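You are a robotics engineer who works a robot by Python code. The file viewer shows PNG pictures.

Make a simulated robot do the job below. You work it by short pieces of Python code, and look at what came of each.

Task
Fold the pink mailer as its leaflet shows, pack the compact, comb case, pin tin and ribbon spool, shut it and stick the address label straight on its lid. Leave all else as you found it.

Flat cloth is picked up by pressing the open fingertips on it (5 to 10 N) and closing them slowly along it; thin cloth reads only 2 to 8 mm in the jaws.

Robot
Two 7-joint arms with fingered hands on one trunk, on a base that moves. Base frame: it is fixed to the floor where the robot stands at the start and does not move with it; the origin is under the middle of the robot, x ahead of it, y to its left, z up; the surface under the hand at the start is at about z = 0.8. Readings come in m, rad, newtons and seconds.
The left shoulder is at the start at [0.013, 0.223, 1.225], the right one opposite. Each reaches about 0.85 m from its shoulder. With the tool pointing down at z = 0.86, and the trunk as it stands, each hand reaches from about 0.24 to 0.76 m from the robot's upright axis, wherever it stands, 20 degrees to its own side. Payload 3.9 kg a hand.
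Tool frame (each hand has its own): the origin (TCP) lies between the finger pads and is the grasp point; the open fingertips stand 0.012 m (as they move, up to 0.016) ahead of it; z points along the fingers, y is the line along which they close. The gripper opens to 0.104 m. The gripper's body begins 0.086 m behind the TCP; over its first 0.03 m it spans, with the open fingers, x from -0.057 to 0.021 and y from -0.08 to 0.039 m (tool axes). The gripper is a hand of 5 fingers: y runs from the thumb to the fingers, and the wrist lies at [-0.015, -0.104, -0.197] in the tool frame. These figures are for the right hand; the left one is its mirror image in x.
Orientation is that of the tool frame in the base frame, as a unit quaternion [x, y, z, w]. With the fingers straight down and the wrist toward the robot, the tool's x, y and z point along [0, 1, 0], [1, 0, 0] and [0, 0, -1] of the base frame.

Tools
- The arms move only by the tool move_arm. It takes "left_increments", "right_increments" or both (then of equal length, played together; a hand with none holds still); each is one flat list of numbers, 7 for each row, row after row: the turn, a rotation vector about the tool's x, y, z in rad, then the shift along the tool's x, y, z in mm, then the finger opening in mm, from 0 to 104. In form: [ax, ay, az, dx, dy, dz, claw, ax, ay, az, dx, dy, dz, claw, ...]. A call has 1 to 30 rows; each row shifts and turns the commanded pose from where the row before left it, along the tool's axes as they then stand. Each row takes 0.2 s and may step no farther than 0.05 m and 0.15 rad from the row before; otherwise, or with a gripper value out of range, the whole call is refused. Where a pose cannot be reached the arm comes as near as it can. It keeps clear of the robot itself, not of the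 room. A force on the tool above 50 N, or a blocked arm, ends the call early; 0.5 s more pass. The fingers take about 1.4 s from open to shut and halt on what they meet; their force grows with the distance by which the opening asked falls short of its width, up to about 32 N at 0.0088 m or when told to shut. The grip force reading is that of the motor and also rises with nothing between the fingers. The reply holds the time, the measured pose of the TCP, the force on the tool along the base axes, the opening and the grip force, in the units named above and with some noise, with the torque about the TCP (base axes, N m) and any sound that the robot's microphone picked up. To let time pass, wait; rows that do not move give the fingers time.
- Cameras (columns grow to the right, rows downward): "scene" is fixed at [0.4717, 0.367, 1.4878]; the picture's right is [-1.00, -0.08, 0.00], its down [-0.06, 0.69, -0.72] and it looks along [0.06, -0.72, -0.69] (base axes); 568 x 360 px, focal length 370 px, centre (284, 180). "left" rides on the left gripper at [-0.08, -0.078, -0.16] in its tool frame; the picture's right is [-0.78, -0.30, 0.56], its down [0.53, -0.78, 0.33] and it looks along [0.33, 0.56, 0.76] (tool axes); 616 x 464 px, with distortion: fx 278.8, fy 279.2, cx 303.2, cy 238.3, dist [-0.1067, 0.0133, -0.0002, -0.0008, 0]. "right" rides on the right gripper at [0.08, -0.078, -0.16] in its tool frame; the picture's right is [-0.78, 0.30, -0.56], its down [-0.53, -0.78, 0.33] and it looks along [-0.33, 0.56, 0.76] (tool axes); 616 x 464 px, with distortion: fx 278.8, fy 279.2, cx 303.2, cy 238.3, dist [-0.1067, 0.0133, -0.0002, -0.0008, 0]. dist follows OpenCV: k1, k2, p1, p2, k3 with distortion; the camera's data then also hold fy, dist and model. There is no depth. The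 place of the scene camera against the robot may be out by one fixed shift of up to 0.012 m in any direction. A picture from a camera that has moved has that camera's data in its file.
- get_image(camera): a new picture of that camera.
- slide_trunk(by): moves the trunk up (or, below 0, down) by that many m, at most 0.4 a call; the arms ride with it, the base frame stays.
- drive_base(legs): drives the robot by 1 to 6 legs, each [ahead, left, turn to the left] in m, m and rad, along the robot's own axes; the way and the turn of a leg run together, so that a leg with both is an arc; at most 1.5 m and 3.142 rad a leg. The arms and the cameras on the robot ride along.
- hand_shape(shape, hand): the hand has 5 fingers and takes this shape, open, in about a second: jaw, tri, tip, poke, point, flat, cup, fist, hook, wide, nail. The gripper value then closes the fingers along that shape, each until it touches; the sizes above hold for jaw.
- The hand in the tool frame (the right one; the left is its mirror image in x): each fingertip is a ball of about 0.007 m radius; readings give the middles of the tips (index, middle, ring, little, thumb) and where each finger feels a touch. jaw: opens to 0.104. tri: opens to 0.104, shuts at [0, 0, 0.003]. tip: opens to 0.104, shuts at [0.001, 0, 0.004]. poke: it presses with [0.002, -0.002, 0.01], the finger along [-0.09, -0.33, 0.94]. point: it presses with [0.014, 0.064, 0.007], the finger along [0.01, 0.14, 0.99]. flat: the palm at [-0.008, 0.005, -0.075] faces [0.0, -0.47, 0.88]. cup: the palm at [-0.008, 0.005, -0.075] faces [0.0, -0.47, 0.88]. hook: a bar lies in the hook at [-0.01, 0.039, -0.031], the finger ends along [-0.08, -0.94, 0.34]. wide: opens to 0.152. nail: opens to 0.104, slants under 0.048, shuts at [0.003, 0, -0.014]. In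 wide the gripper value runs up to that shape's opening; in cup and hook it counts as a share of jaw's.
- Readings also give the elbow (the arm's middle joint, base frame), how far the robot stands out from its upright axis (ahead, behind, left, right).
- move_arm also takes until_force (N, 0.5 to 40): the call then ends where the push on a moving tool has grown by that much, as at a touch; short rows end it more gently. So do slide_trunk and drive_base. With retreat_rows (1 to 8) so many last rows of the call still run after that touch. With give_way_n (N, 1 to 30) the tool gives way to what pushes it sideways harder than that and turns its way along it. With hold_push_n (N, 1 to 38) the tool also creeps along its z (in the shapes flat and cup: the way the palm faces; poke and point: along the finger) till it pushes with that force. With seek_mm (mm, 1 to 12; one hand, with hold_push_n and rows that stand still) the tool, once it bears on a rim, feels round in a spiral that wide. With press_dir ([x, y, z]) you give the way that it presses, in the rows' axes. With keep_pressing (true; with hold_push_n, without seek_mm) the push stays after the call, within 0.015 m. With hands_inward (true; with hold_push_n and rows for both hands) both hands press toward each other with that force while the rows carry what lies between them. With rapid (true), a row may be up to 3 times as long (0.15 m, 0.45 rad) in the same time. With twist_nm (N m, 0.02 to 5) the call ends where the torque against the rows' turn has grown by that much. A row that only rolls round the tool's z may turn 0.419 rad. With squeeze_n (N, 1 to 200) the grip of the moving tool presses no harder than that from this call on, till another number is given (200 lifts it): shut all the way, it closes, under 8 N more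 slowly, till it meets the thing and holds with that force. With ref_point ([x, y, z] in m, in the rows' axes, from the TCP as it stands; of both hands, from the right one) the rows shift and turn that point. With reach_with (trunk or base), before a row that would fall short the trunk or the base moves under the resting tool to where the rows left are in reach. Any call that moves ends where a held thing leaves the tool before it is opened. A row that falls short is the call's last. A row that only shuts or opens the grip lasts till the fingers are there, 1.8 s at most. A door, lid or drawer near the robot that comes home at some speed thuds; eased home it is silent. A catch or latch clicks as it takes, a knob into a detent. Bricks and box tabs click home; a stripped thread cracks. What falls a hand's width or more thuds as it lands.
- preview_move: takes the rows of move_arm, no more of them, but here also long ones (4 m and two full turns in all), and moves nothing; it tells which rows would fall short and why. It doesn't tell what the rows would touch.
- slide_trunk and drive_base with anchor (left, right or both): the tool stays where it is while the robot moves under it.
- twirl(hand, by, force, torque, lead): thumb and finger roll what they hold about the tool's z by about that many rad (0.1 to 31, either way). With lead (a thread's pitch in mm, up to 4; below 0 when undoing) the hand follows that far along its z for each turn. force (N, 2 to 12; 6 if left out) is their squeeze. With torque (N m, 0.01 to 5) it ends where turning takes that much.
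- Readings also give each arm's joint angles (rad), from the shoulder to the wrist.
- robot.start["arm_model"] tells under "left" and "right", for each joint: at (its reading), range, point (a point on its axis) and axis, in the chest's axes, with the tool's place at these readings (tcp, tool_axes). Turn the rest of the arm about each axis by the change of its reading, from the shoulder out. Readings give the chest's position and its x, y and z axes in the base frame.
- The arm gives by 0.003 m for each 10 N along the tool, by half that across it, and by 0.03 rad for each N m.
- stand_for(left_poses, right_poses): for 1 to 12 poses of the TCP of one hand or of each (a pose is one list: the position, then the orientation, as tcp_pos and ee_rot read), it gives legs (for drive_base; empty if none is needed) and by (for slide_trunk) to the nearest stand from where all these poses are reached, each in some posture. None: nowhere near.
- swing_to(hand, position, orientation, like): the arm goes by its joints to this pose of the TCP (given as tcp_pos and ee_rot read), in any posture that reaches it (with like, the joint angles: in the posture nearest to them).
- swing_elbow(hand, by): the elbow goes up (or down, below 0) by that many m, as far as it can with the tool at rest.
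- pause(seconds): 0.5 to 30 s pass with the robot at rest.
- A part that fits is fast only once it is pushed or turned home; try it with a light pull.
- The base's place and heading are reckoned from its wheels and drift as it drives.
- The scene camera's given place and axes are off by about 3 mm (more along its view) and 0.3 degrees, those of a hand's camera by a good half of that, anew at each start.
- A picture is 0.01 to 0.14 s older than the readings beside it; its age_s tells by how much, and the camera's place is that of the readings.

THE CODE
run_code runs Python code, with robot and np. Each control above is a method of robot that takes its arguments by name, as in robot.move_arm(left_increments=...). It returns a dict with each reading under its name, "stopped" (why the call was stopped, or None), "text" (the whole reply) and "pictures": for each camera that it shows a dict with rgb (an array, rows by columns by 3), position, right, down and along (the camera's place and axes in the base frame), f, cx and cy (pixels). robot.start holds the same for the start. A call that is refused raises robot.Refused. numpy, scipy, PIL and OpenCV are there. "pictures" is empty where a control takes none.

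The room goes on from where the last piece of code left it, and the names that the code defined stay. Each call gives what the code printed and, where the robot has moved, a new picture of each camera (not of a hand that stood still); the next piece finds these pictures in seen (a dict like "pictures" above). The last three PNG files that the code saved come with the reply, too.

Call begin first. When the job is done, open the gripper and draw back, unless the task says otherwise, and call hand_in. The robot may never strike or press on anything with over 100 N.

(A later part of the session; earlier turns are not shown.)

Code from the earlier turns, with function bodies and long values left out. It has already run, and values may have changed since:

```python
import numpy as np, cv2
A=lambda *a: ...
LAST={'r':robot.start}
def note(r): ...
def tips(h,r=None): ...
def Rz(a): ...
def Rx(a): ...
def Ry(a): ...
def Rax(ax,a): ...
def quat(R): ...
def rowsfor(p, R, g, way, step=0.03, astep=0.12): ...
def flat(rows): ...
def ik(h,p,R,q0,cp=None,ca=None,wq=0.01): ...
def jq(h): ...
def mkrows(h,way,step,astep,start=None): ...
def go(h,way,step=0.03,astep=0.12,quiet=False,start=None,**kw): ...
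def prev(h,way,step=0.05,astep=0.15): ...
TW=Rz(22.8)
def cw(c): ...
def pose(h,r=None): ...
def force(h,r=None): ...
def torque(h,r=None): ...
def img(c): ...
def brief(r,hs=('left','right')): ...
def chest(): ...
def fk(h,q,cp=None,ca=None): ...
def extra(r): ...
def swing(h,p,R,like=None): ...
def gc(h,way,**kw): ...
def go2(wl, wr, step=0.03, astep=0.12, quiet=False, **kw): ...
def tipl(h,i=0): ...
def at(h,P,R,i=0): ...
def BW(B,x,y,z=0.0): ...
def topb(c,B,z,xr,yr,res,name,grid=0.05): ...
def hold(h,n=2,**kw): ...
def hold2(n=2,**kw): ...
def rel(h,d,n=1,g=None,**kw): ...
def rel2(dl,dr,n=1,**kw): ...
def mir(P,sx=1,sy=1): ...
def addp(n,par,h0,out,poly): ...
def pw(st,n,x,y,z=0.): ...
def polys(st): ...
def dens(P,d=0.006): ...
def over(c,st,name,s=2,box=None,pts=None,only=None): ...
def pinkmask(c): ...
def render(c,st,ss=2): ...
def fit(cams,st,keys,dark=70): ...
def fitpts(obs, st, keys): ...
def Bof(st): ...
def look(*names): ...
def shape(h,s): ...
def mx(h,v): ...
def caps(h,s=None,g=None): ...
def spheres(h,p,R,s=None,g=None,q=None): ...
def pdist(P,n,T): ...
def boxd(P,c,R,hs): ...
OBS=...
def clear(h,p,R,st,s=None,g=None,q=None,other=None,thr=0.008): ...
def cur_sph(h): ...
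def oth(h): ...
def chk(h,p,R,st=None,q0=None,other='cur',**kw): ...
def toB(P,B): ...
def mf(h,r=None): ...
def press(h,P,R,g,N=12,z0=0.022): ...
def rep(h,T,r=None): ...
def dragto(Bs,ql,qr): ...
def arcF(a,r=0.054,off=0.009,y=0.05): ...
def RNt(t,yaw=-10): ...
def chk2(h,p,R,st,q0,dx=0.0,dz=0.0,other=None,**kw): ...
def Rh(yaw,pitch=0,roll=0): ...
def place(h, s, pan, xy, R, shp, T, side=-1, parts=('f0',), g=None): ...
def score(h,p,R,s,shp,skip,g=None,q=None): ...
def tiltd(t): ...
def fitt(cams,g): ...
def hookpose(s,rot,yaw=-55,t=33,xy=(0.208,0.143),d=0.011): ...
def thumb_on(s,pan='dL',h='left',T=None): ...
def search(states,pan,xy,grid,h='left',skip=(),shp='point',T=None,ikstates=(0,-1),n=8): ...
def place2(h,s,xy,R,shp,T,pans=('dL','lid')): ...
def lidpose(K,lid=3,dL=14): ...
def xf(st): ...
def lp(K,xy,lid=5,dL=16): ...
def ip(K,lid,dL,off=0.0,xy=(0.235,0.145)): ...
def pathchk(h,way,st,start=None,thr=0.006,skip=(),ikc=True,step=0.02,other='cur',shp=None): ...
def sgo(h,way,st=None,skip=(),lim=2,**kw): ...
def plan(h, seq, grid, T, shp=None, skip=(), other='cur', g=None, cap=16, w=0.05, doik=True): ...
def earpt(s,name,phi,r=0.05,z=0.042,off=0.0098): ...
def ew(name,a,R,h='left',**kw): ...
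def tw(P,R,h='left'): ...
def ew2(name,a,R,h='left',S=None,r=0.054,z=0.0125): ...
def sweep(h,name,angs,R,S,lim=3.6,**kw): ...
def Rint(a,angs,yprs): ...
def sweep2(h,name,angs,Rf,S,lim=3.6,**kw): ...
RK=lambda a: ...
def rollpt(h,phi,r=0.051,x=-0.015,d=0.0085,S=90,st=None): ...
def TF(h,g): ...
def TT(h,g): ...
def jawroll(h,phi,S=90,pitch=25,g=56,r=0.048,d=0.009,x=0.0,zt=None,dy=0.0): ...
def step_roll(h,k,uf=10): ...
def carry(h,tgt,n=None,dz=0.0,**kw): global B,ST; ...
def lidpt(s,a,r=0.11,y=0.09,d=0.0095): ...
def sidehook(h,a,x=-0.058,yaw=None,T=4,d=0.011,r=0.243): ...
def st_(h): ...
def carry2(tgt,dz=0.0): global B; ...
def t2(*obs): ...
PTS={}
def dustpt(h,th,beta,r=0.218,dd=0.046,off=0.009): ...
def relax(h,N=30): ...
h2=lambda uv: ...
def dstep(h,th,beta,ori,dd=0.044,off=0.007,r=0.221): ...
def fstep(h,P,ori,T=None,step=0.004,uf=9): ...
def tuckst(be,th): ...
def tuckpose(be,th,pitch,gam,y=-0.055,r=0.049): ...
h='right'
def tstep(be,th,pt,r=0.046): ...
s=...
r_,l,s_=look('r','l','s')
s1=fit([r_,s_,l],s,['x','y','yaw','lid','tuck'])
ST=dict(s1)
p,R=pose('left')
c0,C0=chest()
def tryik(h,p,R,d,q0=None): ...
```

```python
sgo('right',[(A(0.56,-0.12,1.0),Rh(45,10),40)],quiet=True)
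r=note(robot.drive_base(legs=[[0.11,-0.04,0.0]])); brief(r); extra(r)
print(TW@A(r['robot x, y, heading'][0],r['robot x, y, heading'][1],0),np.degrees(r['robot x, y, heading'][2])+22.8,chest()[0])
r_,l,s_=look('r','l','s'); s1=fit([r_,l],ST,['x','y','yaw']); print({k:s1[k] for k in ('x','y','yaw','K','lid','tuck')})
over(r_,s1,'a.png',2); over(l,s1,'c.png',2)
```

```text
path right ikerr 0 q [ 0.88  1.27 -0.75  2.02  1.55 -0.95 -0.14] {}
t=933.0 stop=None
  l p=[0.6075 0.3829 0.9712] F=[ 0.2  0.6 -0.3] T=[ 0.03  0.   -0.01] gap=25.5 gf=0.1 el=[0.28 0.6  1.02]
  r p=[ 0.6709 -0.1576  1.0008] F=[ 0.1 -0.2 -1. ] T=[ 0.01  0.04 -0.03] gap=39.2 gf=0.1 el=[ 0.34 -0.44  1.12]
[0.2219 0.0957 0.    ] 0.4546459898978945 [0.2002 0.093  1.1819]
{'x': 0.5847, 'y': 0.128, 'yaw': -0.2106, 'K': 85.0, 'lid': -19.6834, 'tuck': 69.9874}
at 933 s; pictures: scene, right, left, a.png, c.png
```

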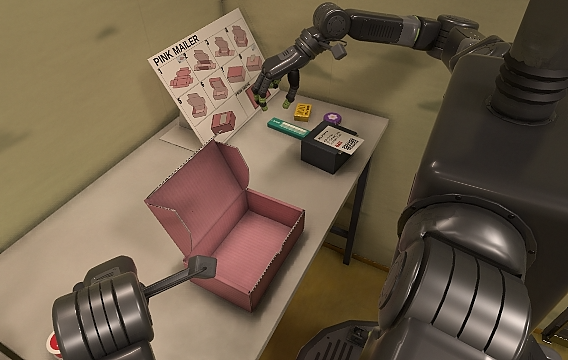

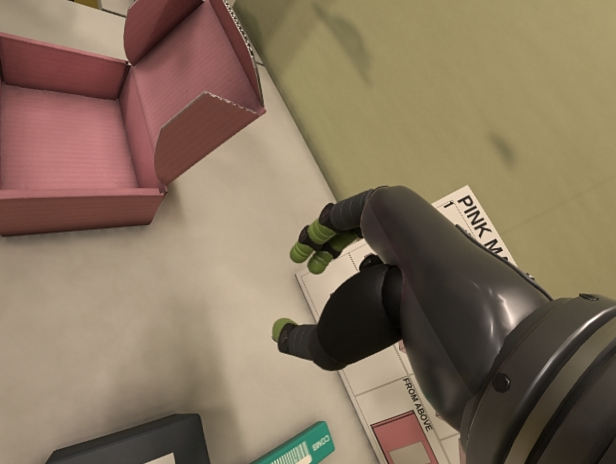

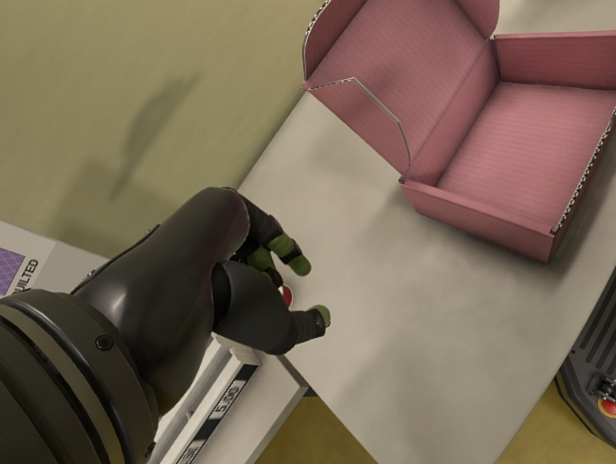

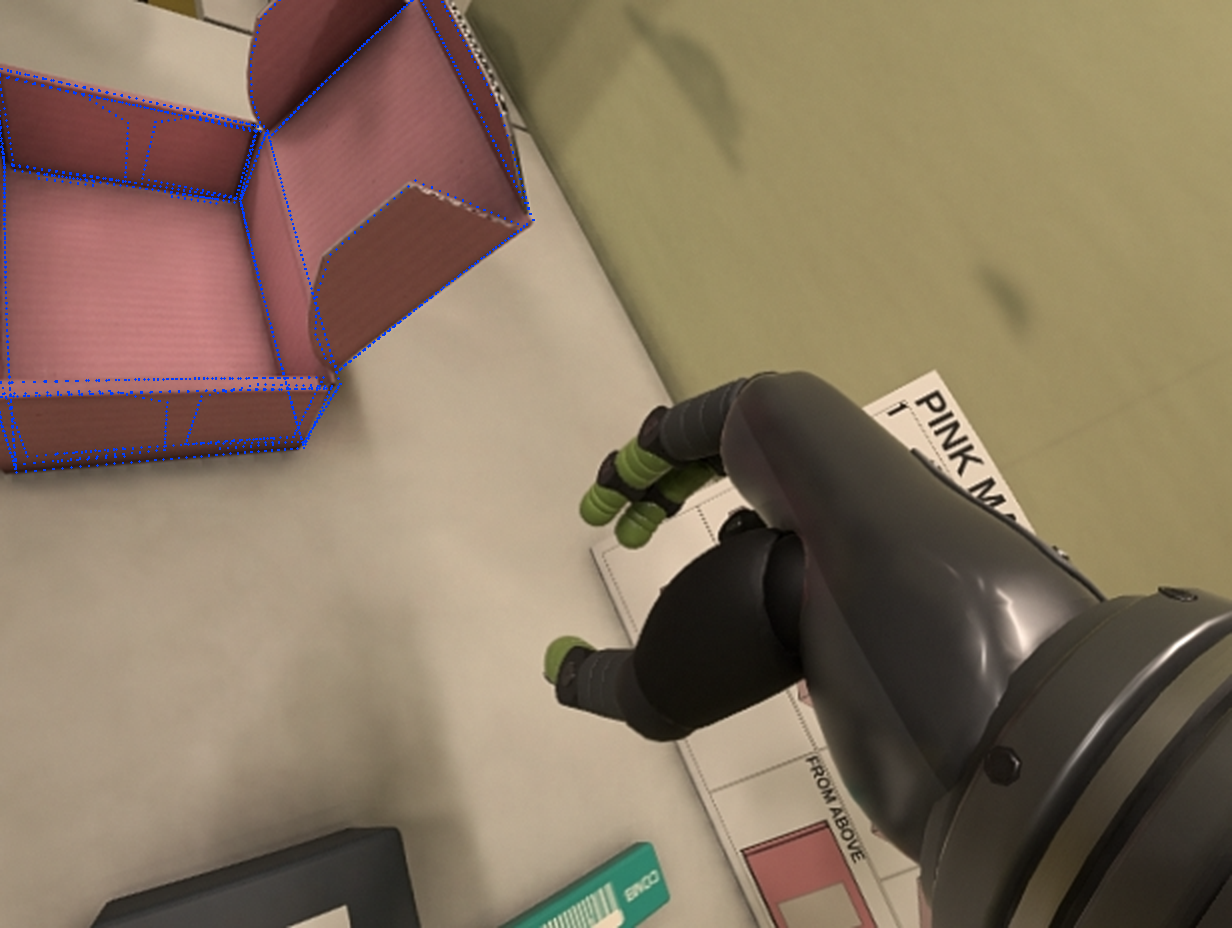

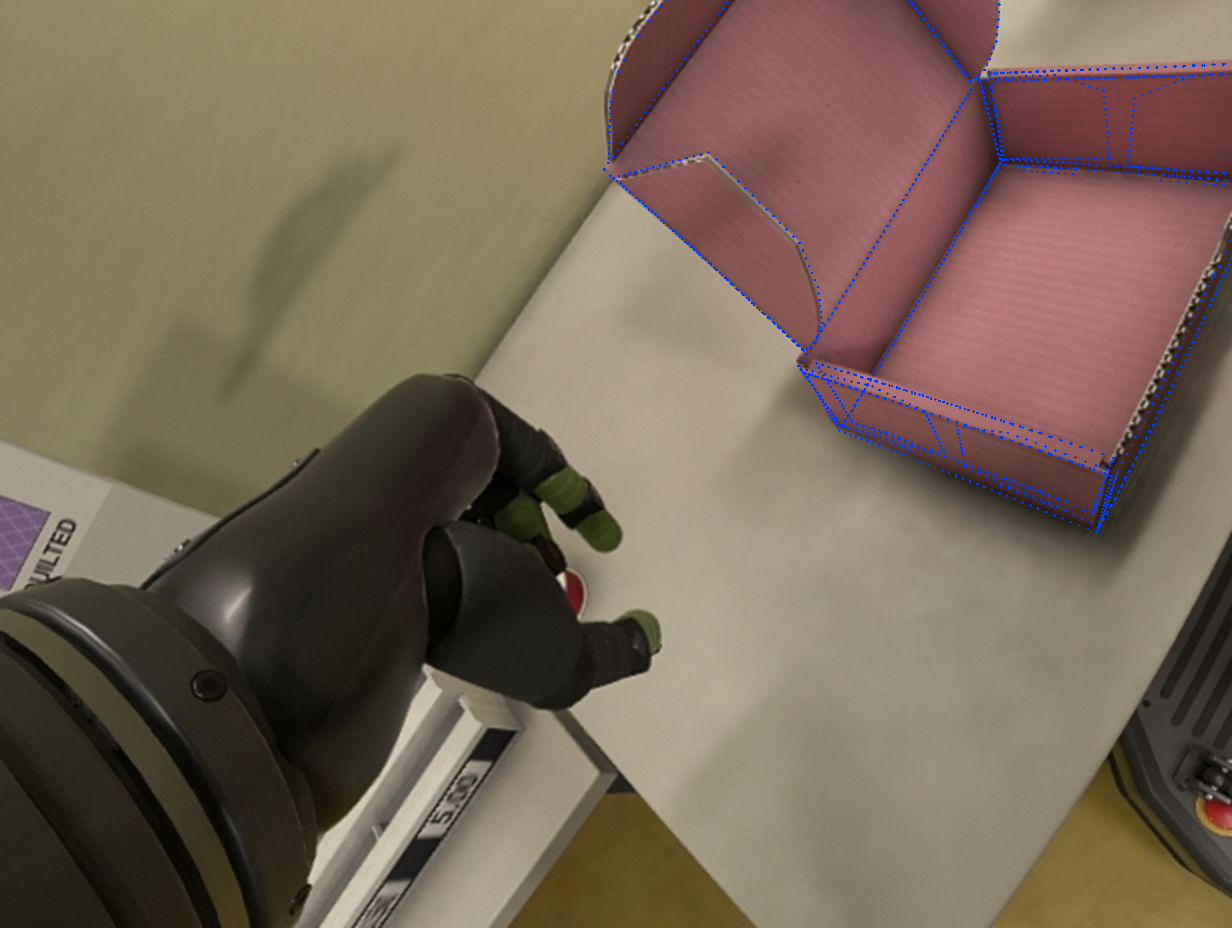

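```python
ST=dict(s1); B=Bof(ST); h='right'
def el(h): return (TW@A(LAST['r'][h+'_elbow'])).round(3)
r=note(robot.swing_elbow(hand='right',by=-0.13)); print(el(h),jq(h).round(2)); extra(r)
Rc=Rh(83.7,0)
sgo(h,[(A(0.70,-0.27,0.95),Rh(70,0),54),(A(0.714,-0.3205,0.90),Rc,54)]); print(el(h))
I4=img('right')
def boxpts(c,yaw,hs,z): return A([A(c[0],c[1],z)+Rz(yaw)@A(a*hs[0],b*hs[1],0) for a,b in ((1,1),(1,-1),(-1,-1),(-1,1))])
over(I4,None,'a.png',2,pts=np.vstack([boxpts((0.714,-0.3225),-6.3,(0.0685,0.019),0.819),boxpts((0.713,-0.4235),15.6,(0.0235,0.037),0.823),PTS['disp1'],PTS['disp2']]))
```

```text
[ 0.363 -0.372  1.001] [ 0.5   0.85 -0.09  2.03  1.31 -1.43 -0.21]
   path right ikerr 0 q [ 0.87  0.81 -0.33  1.02  1.47 -1.79 -1.49] {}
t=936.6 stop=None
  r p=[ 0.7138 -0.3247  0.8995] F=[-0.4 -0.6  0.1] T=[ 0.02 -0.   -0.03] gap=52.8 gf=0.0 el=[ 0.43 -0.36  1.04]
    err mm [-0.2 -4.2 -0.5] deg 0.3 q [ 0.87  0.82 -0.35  1.03  1.48 -1.79 -1.49]
[ 0.426 -0.364  1.044]
at 937 s; pictures: scene, right, a.png
```

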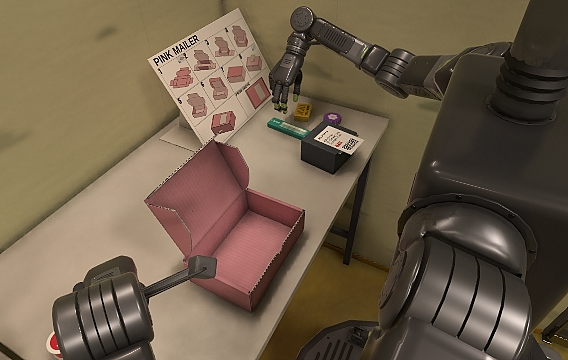

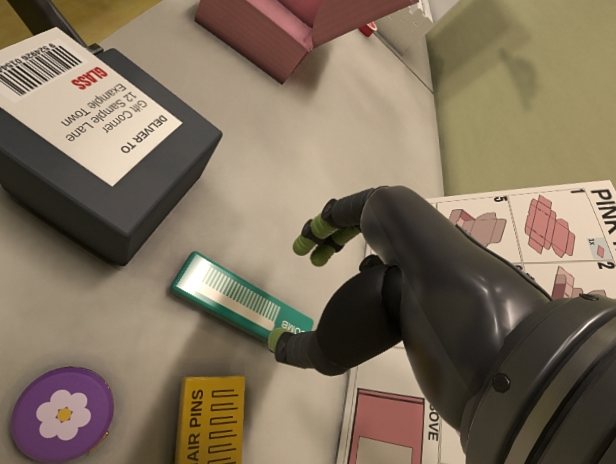

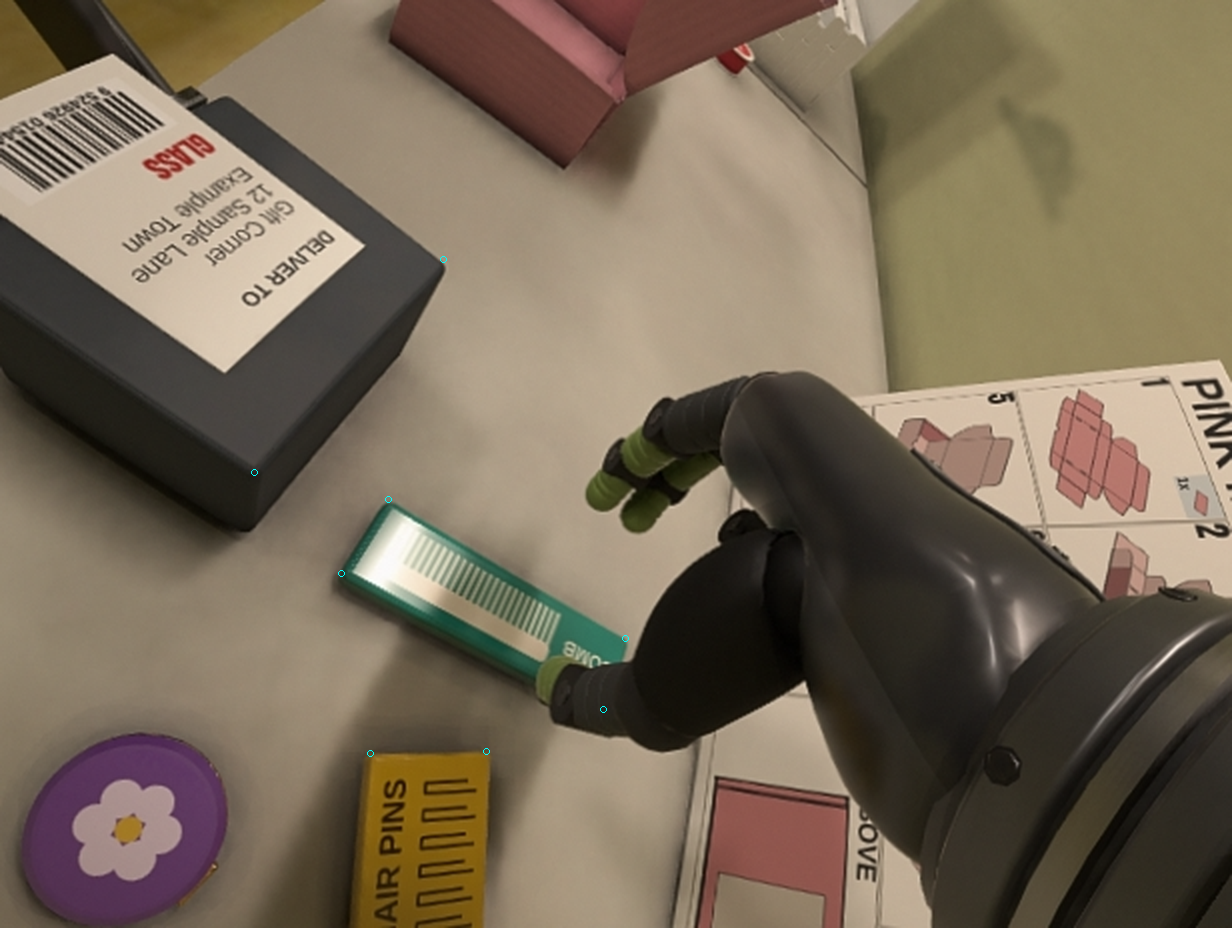

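```python
def pick(h,P,R,g,N=10,zlift=0.10):
    go(h,[(A(P)+A(0,0,0.03),R,g)],quiet=True); go(h,[(A(P)+A(0,0,0.012),R,g)],quiet=True,until_force=4)
    go(h,[(A(P),R,g)],step=0.003,quiet=True,until_force=4); r=LAST['r']; print('down',r['stopped'],pose(h)[0],mf(h).round(1),tips(h)[[0,1,4]].round(4).tolist())
    if r['stopped']: rel(h,(0,0,0.002),1)
    rel(h,(0,0,0),3,g=0,squeeze_n=N); hold(h,3); r=LAST['r']; print('grip',r[h+'_finger_gap'],r[h+'_gripper_force'],mf(h).round(1),r.get(h+'_touch'))
    p,R=pose(h); go(h,[(p+A(0,0,0.012),R,0)],step=0.004,quiet=True); go(h,[(p+A(0,0,zlift),R,0)],step=0.015,quiet=True); hold(h,4); r=LAST['r']
    print('lift',r['stopped'],r[h+'_finger_gap'],mf(h).round(2),el(h)); return p
pathchk(h,[(A(0.714,-0.3222,0.8145),Rc,54)],ST)
pc=pick(h,(0.714,-0.3222,0.8145),Rc,54,10,zlift=0.11)
```

```text
path right ikerr 0 q [ 0.79  0.76 -0.37  0.88  1.44 -1.66 -1.65] {'f0-table': (3, 0), 'thumb-table': (3, 0), 'f1-table': (2, 0), 'thumb-comb': (6, 0)}
down None [ 0.713  -0.3217  0.8131] [-0.8 -0.2  0.3] [[0.708, -0.2868, 0.8098], [0.7253, -0.2891, 0.8096], [0.7084, -0.3563, 0.8095]]
grip 0.0353 10.0 [-0.1 -0.3  0.2] [[0.009, 0.0201, 0.0044], [-0.0079, 0.0193, 0.0032], None, None, [-0.0003, -0.0197, 0.0025]]
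lift None 0.0353 [0.13 0.23 0.02] [ 0.431 -0.365  1.05 ]
at 947 s; pictures: scene, right
```

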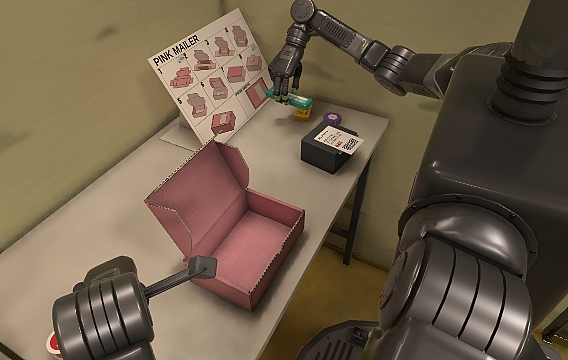

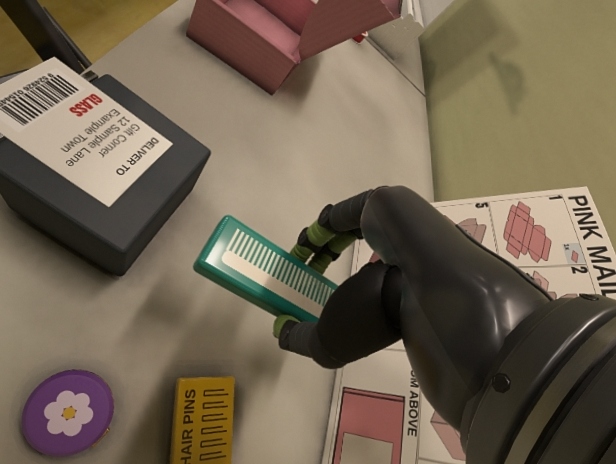

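```python
OBS.pop('comb'); Rp_=Rh(4,0)
sgo(h,[(A(0.67,-0.17,0.96),Rh(65,5),0),(A(0.585,-0.04,0.95),Rh(35,5),0),(BW(B,-0.005,-0.005,0.115),Rh(8,3),0),(BW(B,0.018,-0.005,0.10),Rp_,0)],step=0.02,astep=0.09); print(el(h))
pathchk(h,[(BW(B,0.024,-0.005,0.0135),Rp_,44)],ST)
r_,l,s_=look('r','l','s'); s1=fit([r_,l],ST,['x','y','yaw']); print({k:s1[k] for k in ('x','y','yaw')})
over(r_,s1,'a.png',2); over(l,s1,'c.png',2)
```

```text
path right ikerr 0 q [ 0.51 -0.02 -0.85  2.08 -0.13 -1.95  0.75] {}
t=954.0 stop=None
  r p=[0.6004 0.1245 0.9   ] F=[ 0.2  0.1 -0.6] T=[ 0.01  0.01 -0.02] gap=35.3 gf=10.3 el=[ 0.43 -0.14  0.92]
    err mm [-2.3  1.5 -2. ] deg 0.3 q [ 0.62  0.08 -0.97  2.09  0.02 -1.96  0.92]
    > right_touch: [[0.0092, 0.0208, 0.0045], [-0.0081, 0.0198, 0.0045], -, -, [0.0002, -0.0197, 0.0036]]
[ 0.433 -0.135  0.919]
   path right ikerr 0 q [ 0.51  0.16 -1.03  1.95 -0.05 -1.69  0.98] {'f0-base': (2, 0), 'thumb-base': (2, 0), 'f1-base': (1, 0), 'f0-table': (4, 0), 'thumb-table': (4, 0), 'f1-table': (3, 0)}
{'x': 0.583, 'y': 0.1274, 'yaw': -0.8482}
at 954 s; pictures: scene, right, a.png, c.png
```

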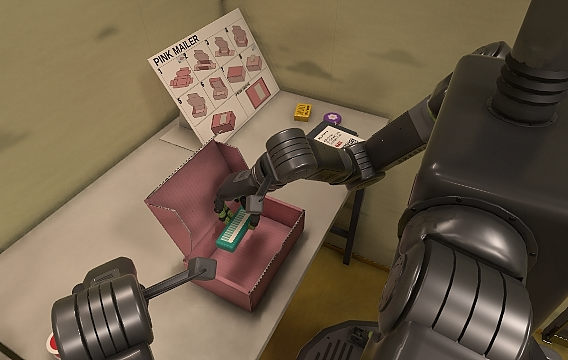

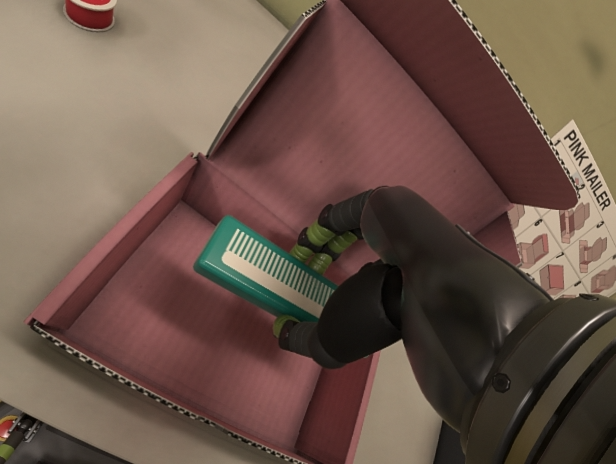

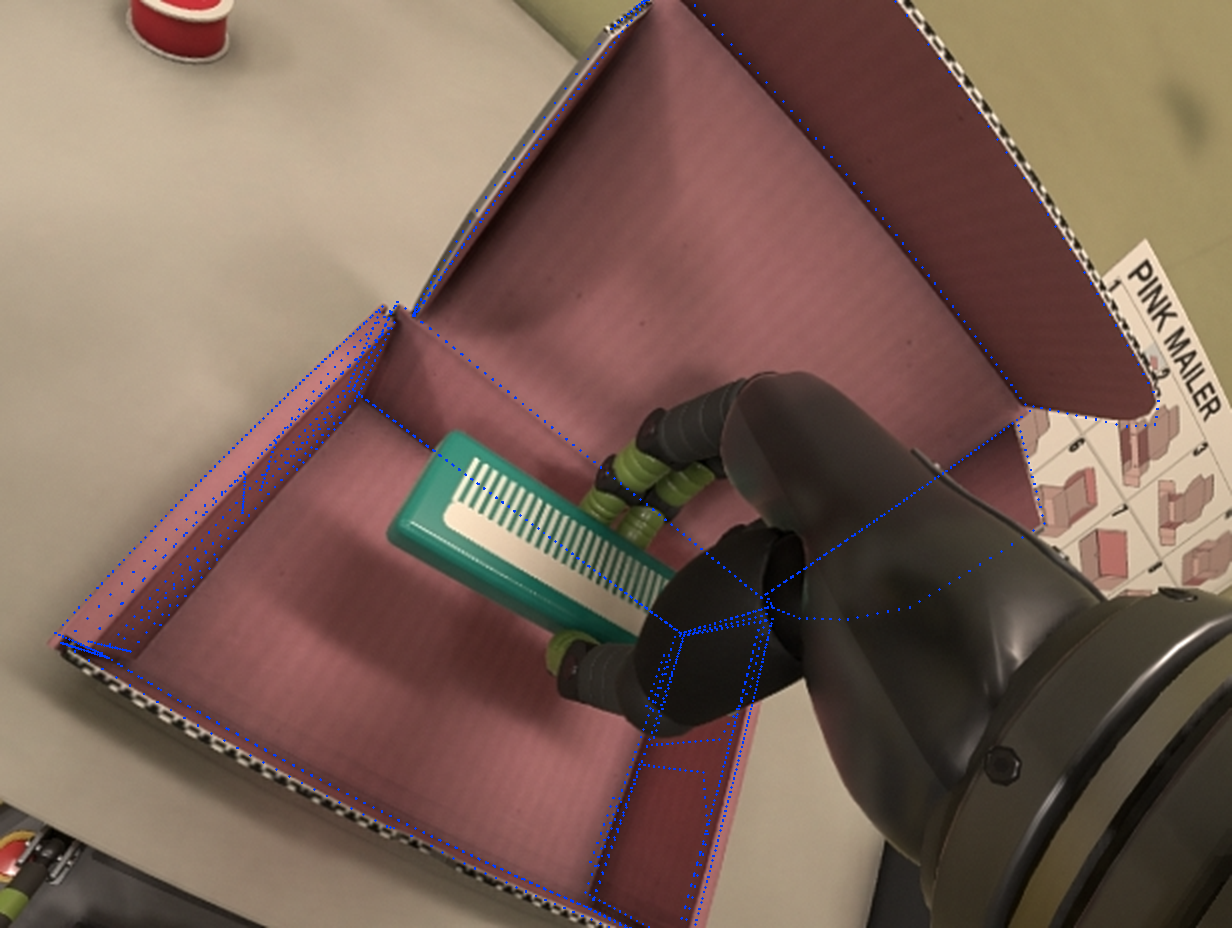

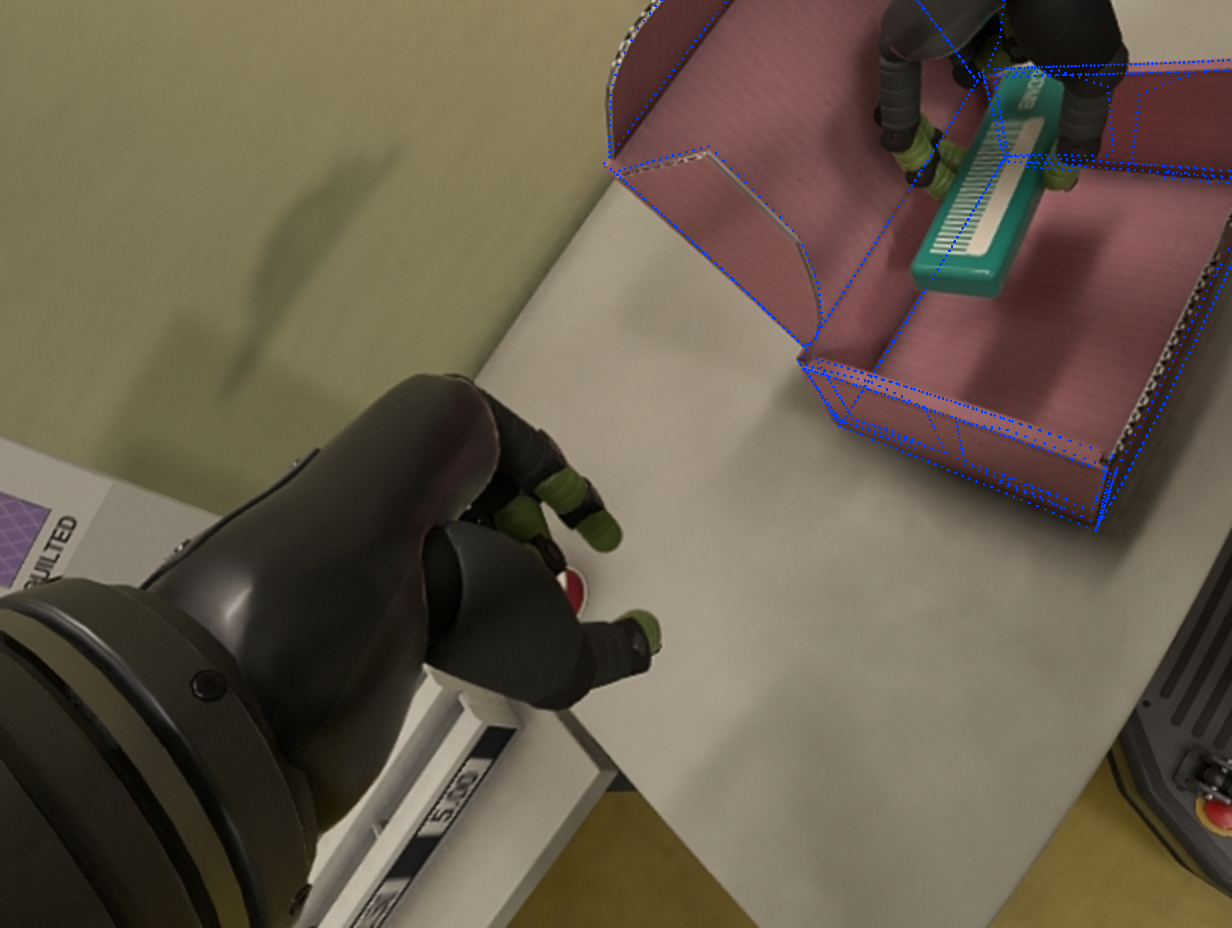

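```python
ST.update(x=0.584,y=0.1275,yaw=-0.5); B=Bof(ST)
r=note(robot.swing_elbow(hand='right',by=0.12)); print(el(h),jq(h).round(2)); extra(r)
def armclear(h,thr=0.04): print('   arm',el(h),{k:v for k,v in clear(h,*pose(h),ST,q=jq(h),thr=thr).items() if k.startswith(('forearm','cam','wrist'))})
Rp_=Rh(1,0)
go(h,[(BW(B,0.022,-0.005,0.06),Rp_,0)],step=0.012,quiet=True,until_force=3); armclear(h); print(LAST['r']['stopped'])
go(h,[(BW(B,0.024,-0.005,0.022),Rp_,0)],step=0.012,quiet=True,until_force=3); armclear(h); print(LAST['r']['stopped'])
go(h,[(BW(B,0.024,-0.005,0.009),Rp_,0)],step=0.002,quiet=True,until_force=1.5); print(LAST['r']['stopped'],toB(pose(h)[0],B),mf(h).round(1))
rel(h,(0,0,0),4,g=45); st_(h)
rel(h,(0,0,0.034),3); st_(h); armclear(h)
```

```text
[ 0.523 -0.192  1.029] [ 1.09  0.27 -1.39  2.09  0.48 -1.83  1.48]
    > right_touch: [[0.009, 0.0203, 0.0041], [-0.0076, 0.0206, 0.004], -, -, [-0.0003, -0.0202, 0.0029]]
   arm [ 0.515 -0.197  1.014] {}
None
   arm [ 0.505 -0.195  0.997] {}
None
stopped in row 6 (right hand): the force on the tool changed by as much as was asked; the commanded pose now lies on the row's line, as far along as the tool got [ 0.0231 -0.0048  0.0158] [-0.1 -0.1  0.2]
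None gap 45.0/45.6 gf 0.1 mid [ 53. -13.  13.] th [-8. -5. 14.] F [-0.3 -0.  -0. ] [] None
None gap 45.0/44.7 gf 0.1 mid [ 54. -13.  44.] th [-7. -5. 46.] F [-0.6  0.7  0.3] [] None
   arm [ 0.51  -0.197  1.004] {}
at 964 s; pictures: scene, right
```

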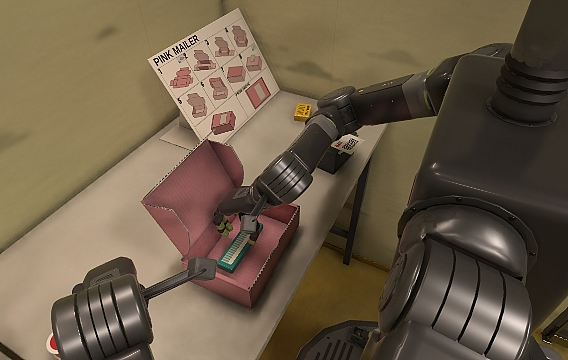

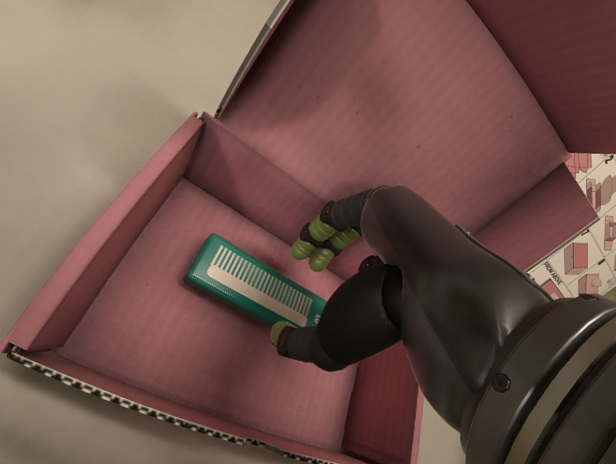

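```python
r_,l,s_=look('r','l','s'); s1=fit([r_,l],ST,['x','y','yaw','lid']); print({k:s1[k] for k in ('x','y','yaw','lid')})
ST=dict(s1); B=Bof(ST)
over(r_,s1,'a.png',2); topb(r_,B,0.8215,(-0.09,0.09),(-0.13,0.13),0.0003,'b.png',grid=0.02); over(l,s1,'c.png',2)
```

```text
{'x': 0.5918, 'y': 0.1255, 'yaw': 1.0484, 'lid': -21.1605}
at 964 s; pictures: a.png, b.png, c.png
```

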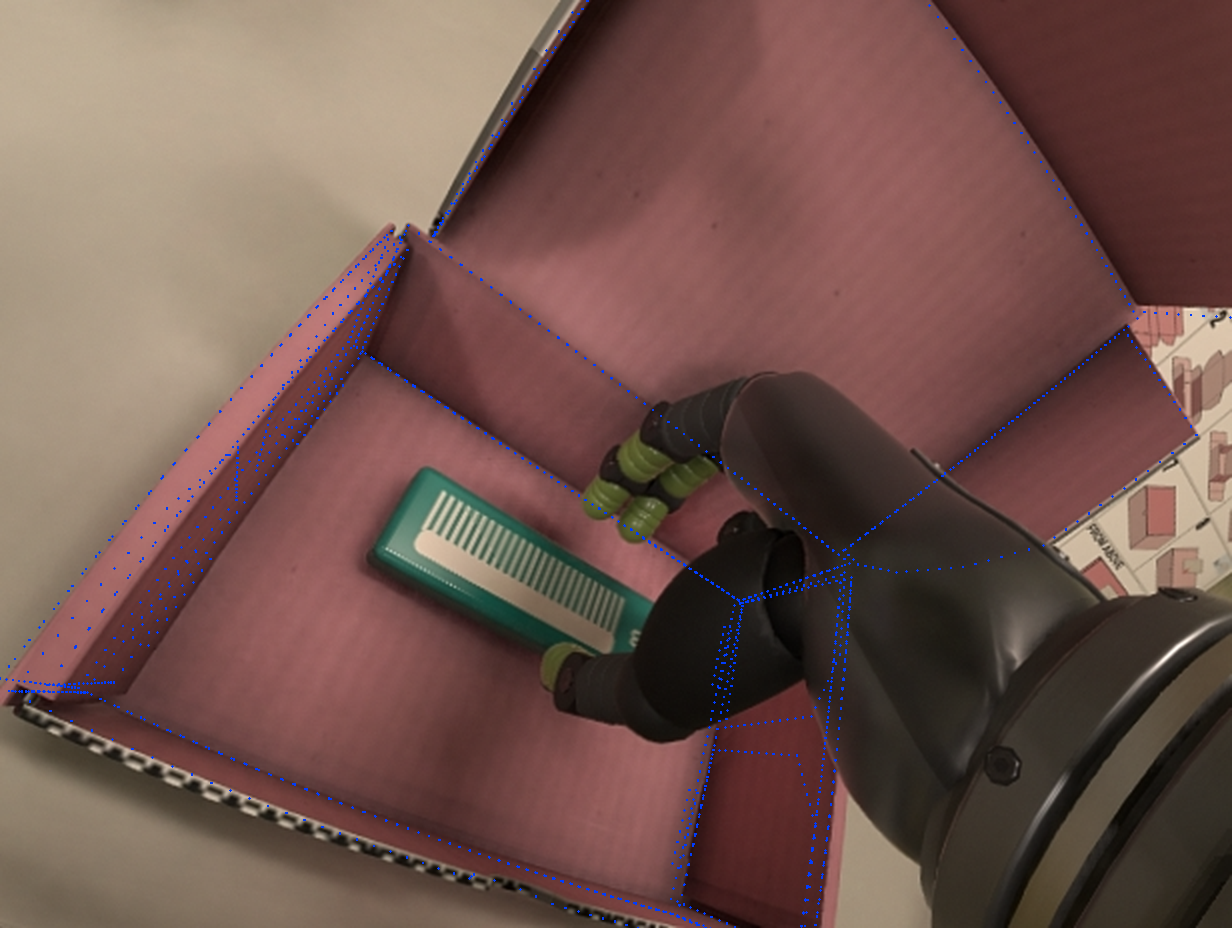

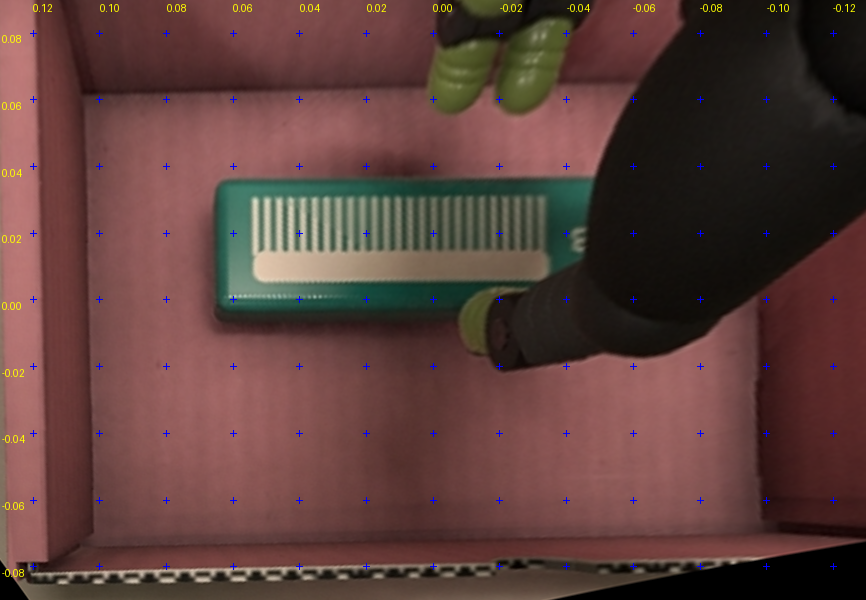

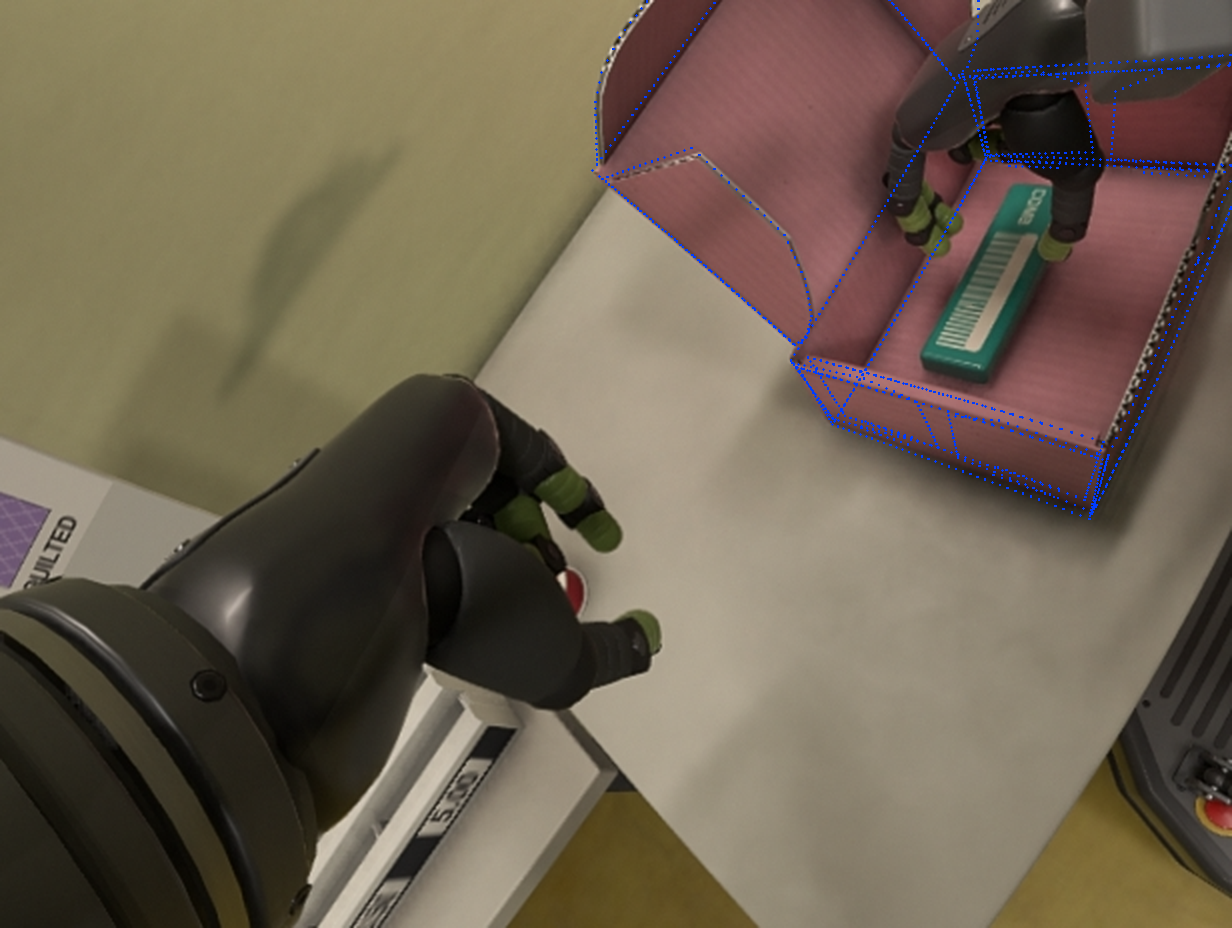

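```python
Rq=Rh(B[2]+2,12)
go(h,[(BW(B,0.0,-0.005,0.048),Rq,45),(BW(B,-0.02,-0.005,0.046),Rq,6,4)],quiet=True)
sgo(h,[(BW(B,-0.024,-0.005,0.017),Rq,6)],quiet=True,step=0.008,until_force=3); armclear(h,0.02)
go(h,[(BW(B,0.011,-0.005,0.017),Rq,6)],quiet=True,step=0.005); st_(h)
go(h,[(BW(B,-0.005,-0.005,0.02),Rq,6),(BW(B,-0.012,-0.02,0.11),Rh(10,10),6)],quiet=True,step=0.015)
r_,l,s_=look('r','l','s'); s1=fit([r_,l],ST,['x','y','yaw','lid']); print({k:s1[k] for k in ('x','y','yaw','lid')})
ST=dict(s1); B=Bof(ST)
over(r_,s1,'a.png',2); topb(r_,B,0.8215,(-0.09,0.09),(-0.13,0.13),0.0003,'b.png',grid=0.02)
```

```text
path right ikerr 0 q [ 0.93  0.29 -1.69  2.11  0.01 -1.78  1.67] {'thenar-F': (-5, 0), 'thumb-base': (4, 0), 'thumb-F': (0, 0), 'thumb-table': (6, 0)}
Traceback (most recent call last):
  File "code150", line 3, in <module>
    sgo(h,[(BW(B,-0.024,-0.005,0.017),Rq,6)],quiet=True,step=0.008,until_force=3); armclear(h,0.02)
    ~~~^^^^^^^^^^^^^^^^^^^^^^^^^^^^^^^^^^^^^^^^^^^^^^^^^^^^^^^^^^^^^^^^^^^^^^^^^^
Exception: path not clear
at 966 s; pictures: scene, right
```

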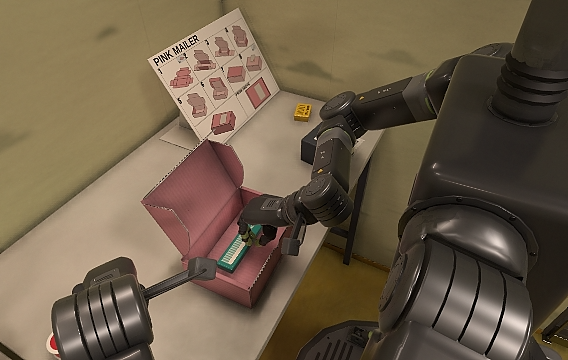

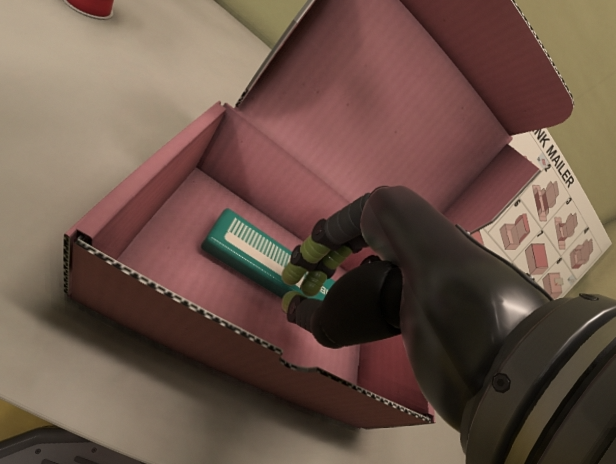

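```python
Rq0=Rh(B[2]+2,-2); Rq=Rh(B[2]+2,10)
sgo(h,[(BW(B,-0.024,-0.005,0.044),Rq0,6),(BW(B,-0.023,-0.005,0.017),Rq0,6)],quiet=True,step=0.008,until_force=3,lim=0); armclear(h,0.02); print(LAST['r']['stopped'])
go(h,[(BW(B,-0.008,-0.005,0.017),Rh(B[2]+2,3),6),(BW(B,0.011,-0.005,0.017),Rq,6)],quiet=True,step=0.005); st_(h)
go(h,[(BW(B,0.0,-0.005,0.022),Rq,6),(BW(B,-0.008,-0.02,0.11),Rh(10,10),6)],quiet=True,step=0.015)
r_,l,s_=look('r','l','s'); s1=fit([r_,l],ST,['x','y','yaw','lid']); print({k:s1[k] for k in ('x','y','yaw','lid')})
ST=dict(s1); B=Bof(ST)
over(r_,s1,'a.png',2); topb(r_,B,0.8215,(-0.09,0.09),(-0.13,0.13),0.0003,'b.png',grid=0.02)
```

```text
path right ikerr 0 q [ 0.94  0.3  -1.52  2.05  0.32 -1.73  1.55] {'f0-base': (6, 1), 'f1-base': (5, 1)}
   arm [ 0.5   -0.203  0.991] {}
stopped in row 7 (right hand): the force on the tool changed by as much as was asked; the commanded pose now lies on the row's line, as far along as the tool got
None gap 6.0/6.5 gf 0.1 mid [ 23. -12.  17.] th [-1. -5. 13.] F [0.6 0.8 0.6] [] None
{'x': 0.597, 'y': 0.1253, 'yaw': 1.6809, 'lid': -20.5832}
at 972 s; pictures: scene, right, a.png, b.png
```

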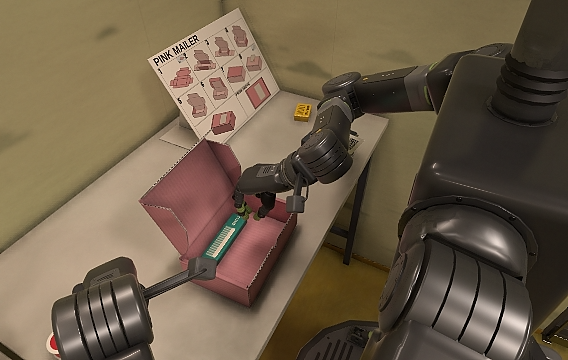

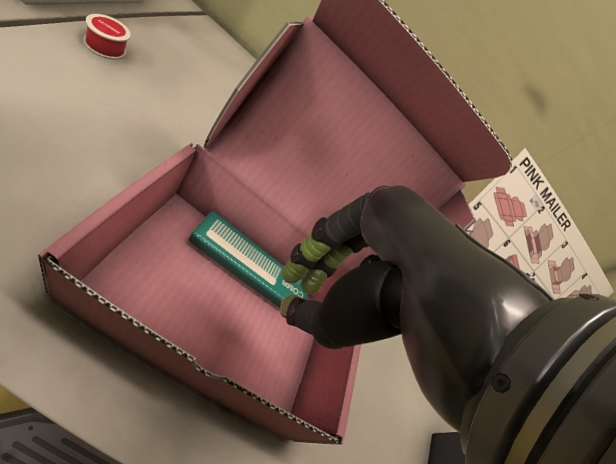

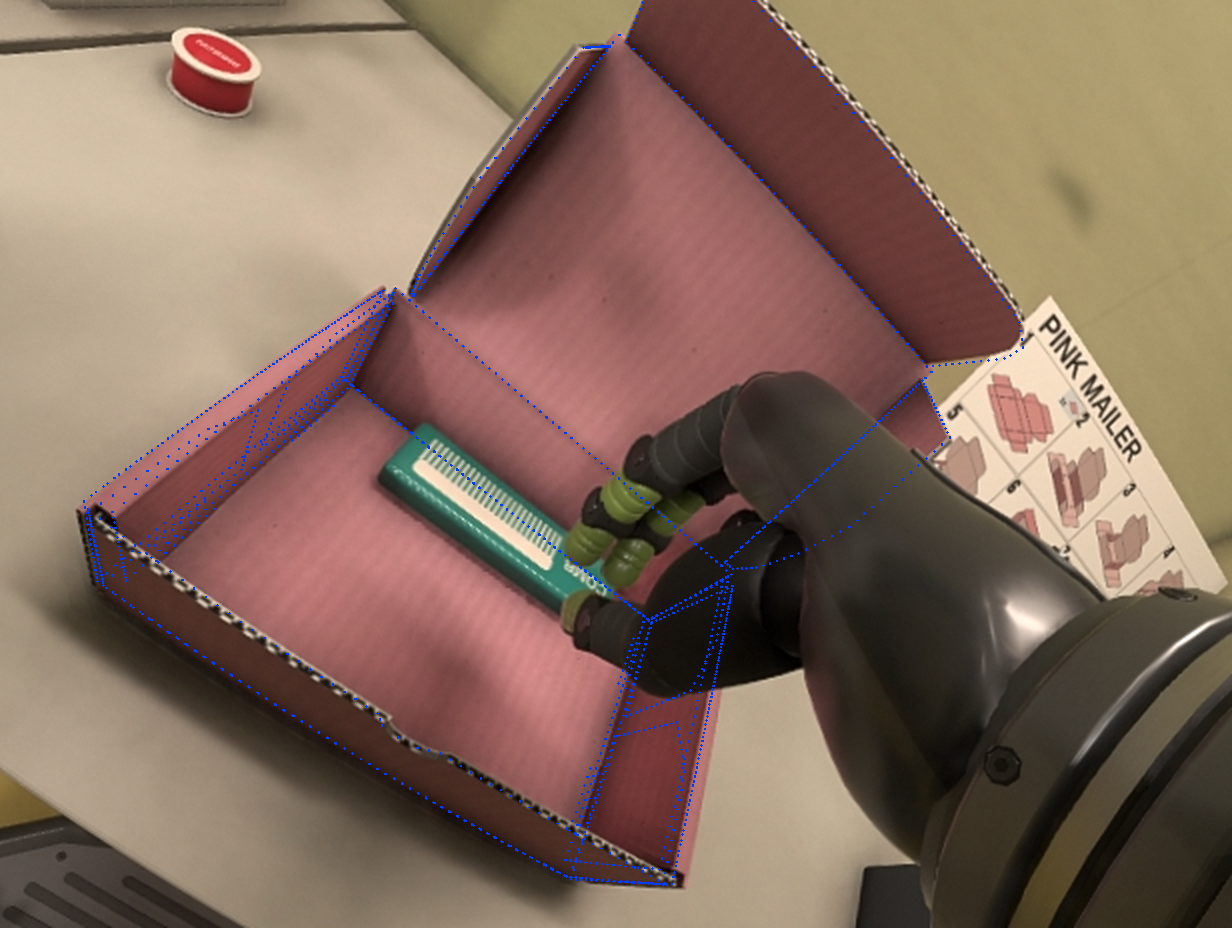

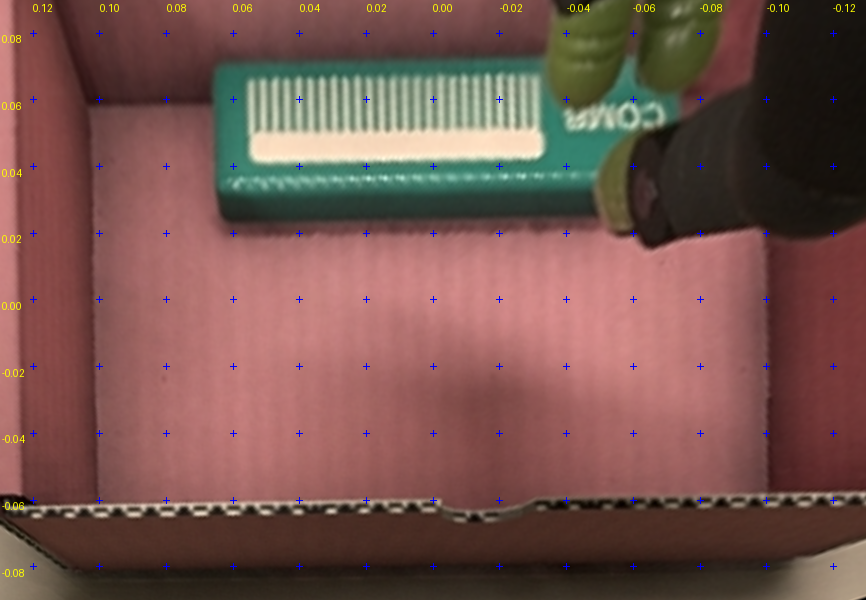

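```python
def safe_go(h,way,ymin=-0.41,**kw):
    for w in way:
        sgo(h,[w],quiet=True,**kw); e=el(h)
        if e[1]<ymin:
            note(robot.swing_elbow(hand=h,by=-0.06)); print('   swung',e,'->',el(h))
        armclear(h,0.03)
Rt=Rh(15.6,0)
safe_go(h,[(A(0.60,-0.05,0.96),Rh(20,10),62),(A(0.68,-0.18,0.96),Rh(20,5),62),(A(0.71,-0.28,0.95),Rt,62),(A(0.715,-0.36,0.93),Rt,62),(A(0.713,-0.4235,0.89),Rt,62)])
I5=img('right')
over(I5,None,'a.png',2,pts=np.vstack([boxpts((0.713,-0.4235),15.6,(0.0235,0.037),0.823),PTS['flower'],PTS['disp2']]))
```

```text
path right ikerr 3 q [ 1.2   1.08 -1.34  2.48  0.64 -1.23  1.14] {}
   arm [ 0.41  -0.403  1.115] {}
   path right ikerr 0 q [ 1.24  1.31 -1.28  2.1   1.09 -0.91  0.57] {}
   swung [ 0.344 -0.441  1.15 ] -> [ 0.342 -0.427  1.095]
   arm [ 0.342 -0.427  1.095] {}
   path right ikerr 0 q [ 0.77  1.26 -0.68  1.81  1.25 -1.07  0.19] {}
   swung [ 0.339 -0.434  1.107] -> [ 0.343 -0.412  1.052]
   arm [ 0.343 -0.412  1.052] {}
   path right ikerr 0 q [ 0.46  1.14 -0.22  1.59  1.27 -1.16 -0.15] {}
   swung [ 0.321 -0.423  1.063] -> [ 0.346 -0.384  1.002]
   arm [ 0.346 -0.384  1.002] {}
   path right ikerr 0 q [ 0.41  0.9   0.12  1.36  1.11 -1.33 -0.5 ] {}
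   arm [ 0.335 -0.391  1.002] {}
at 984 s; pictures: scene, right, a.png
```

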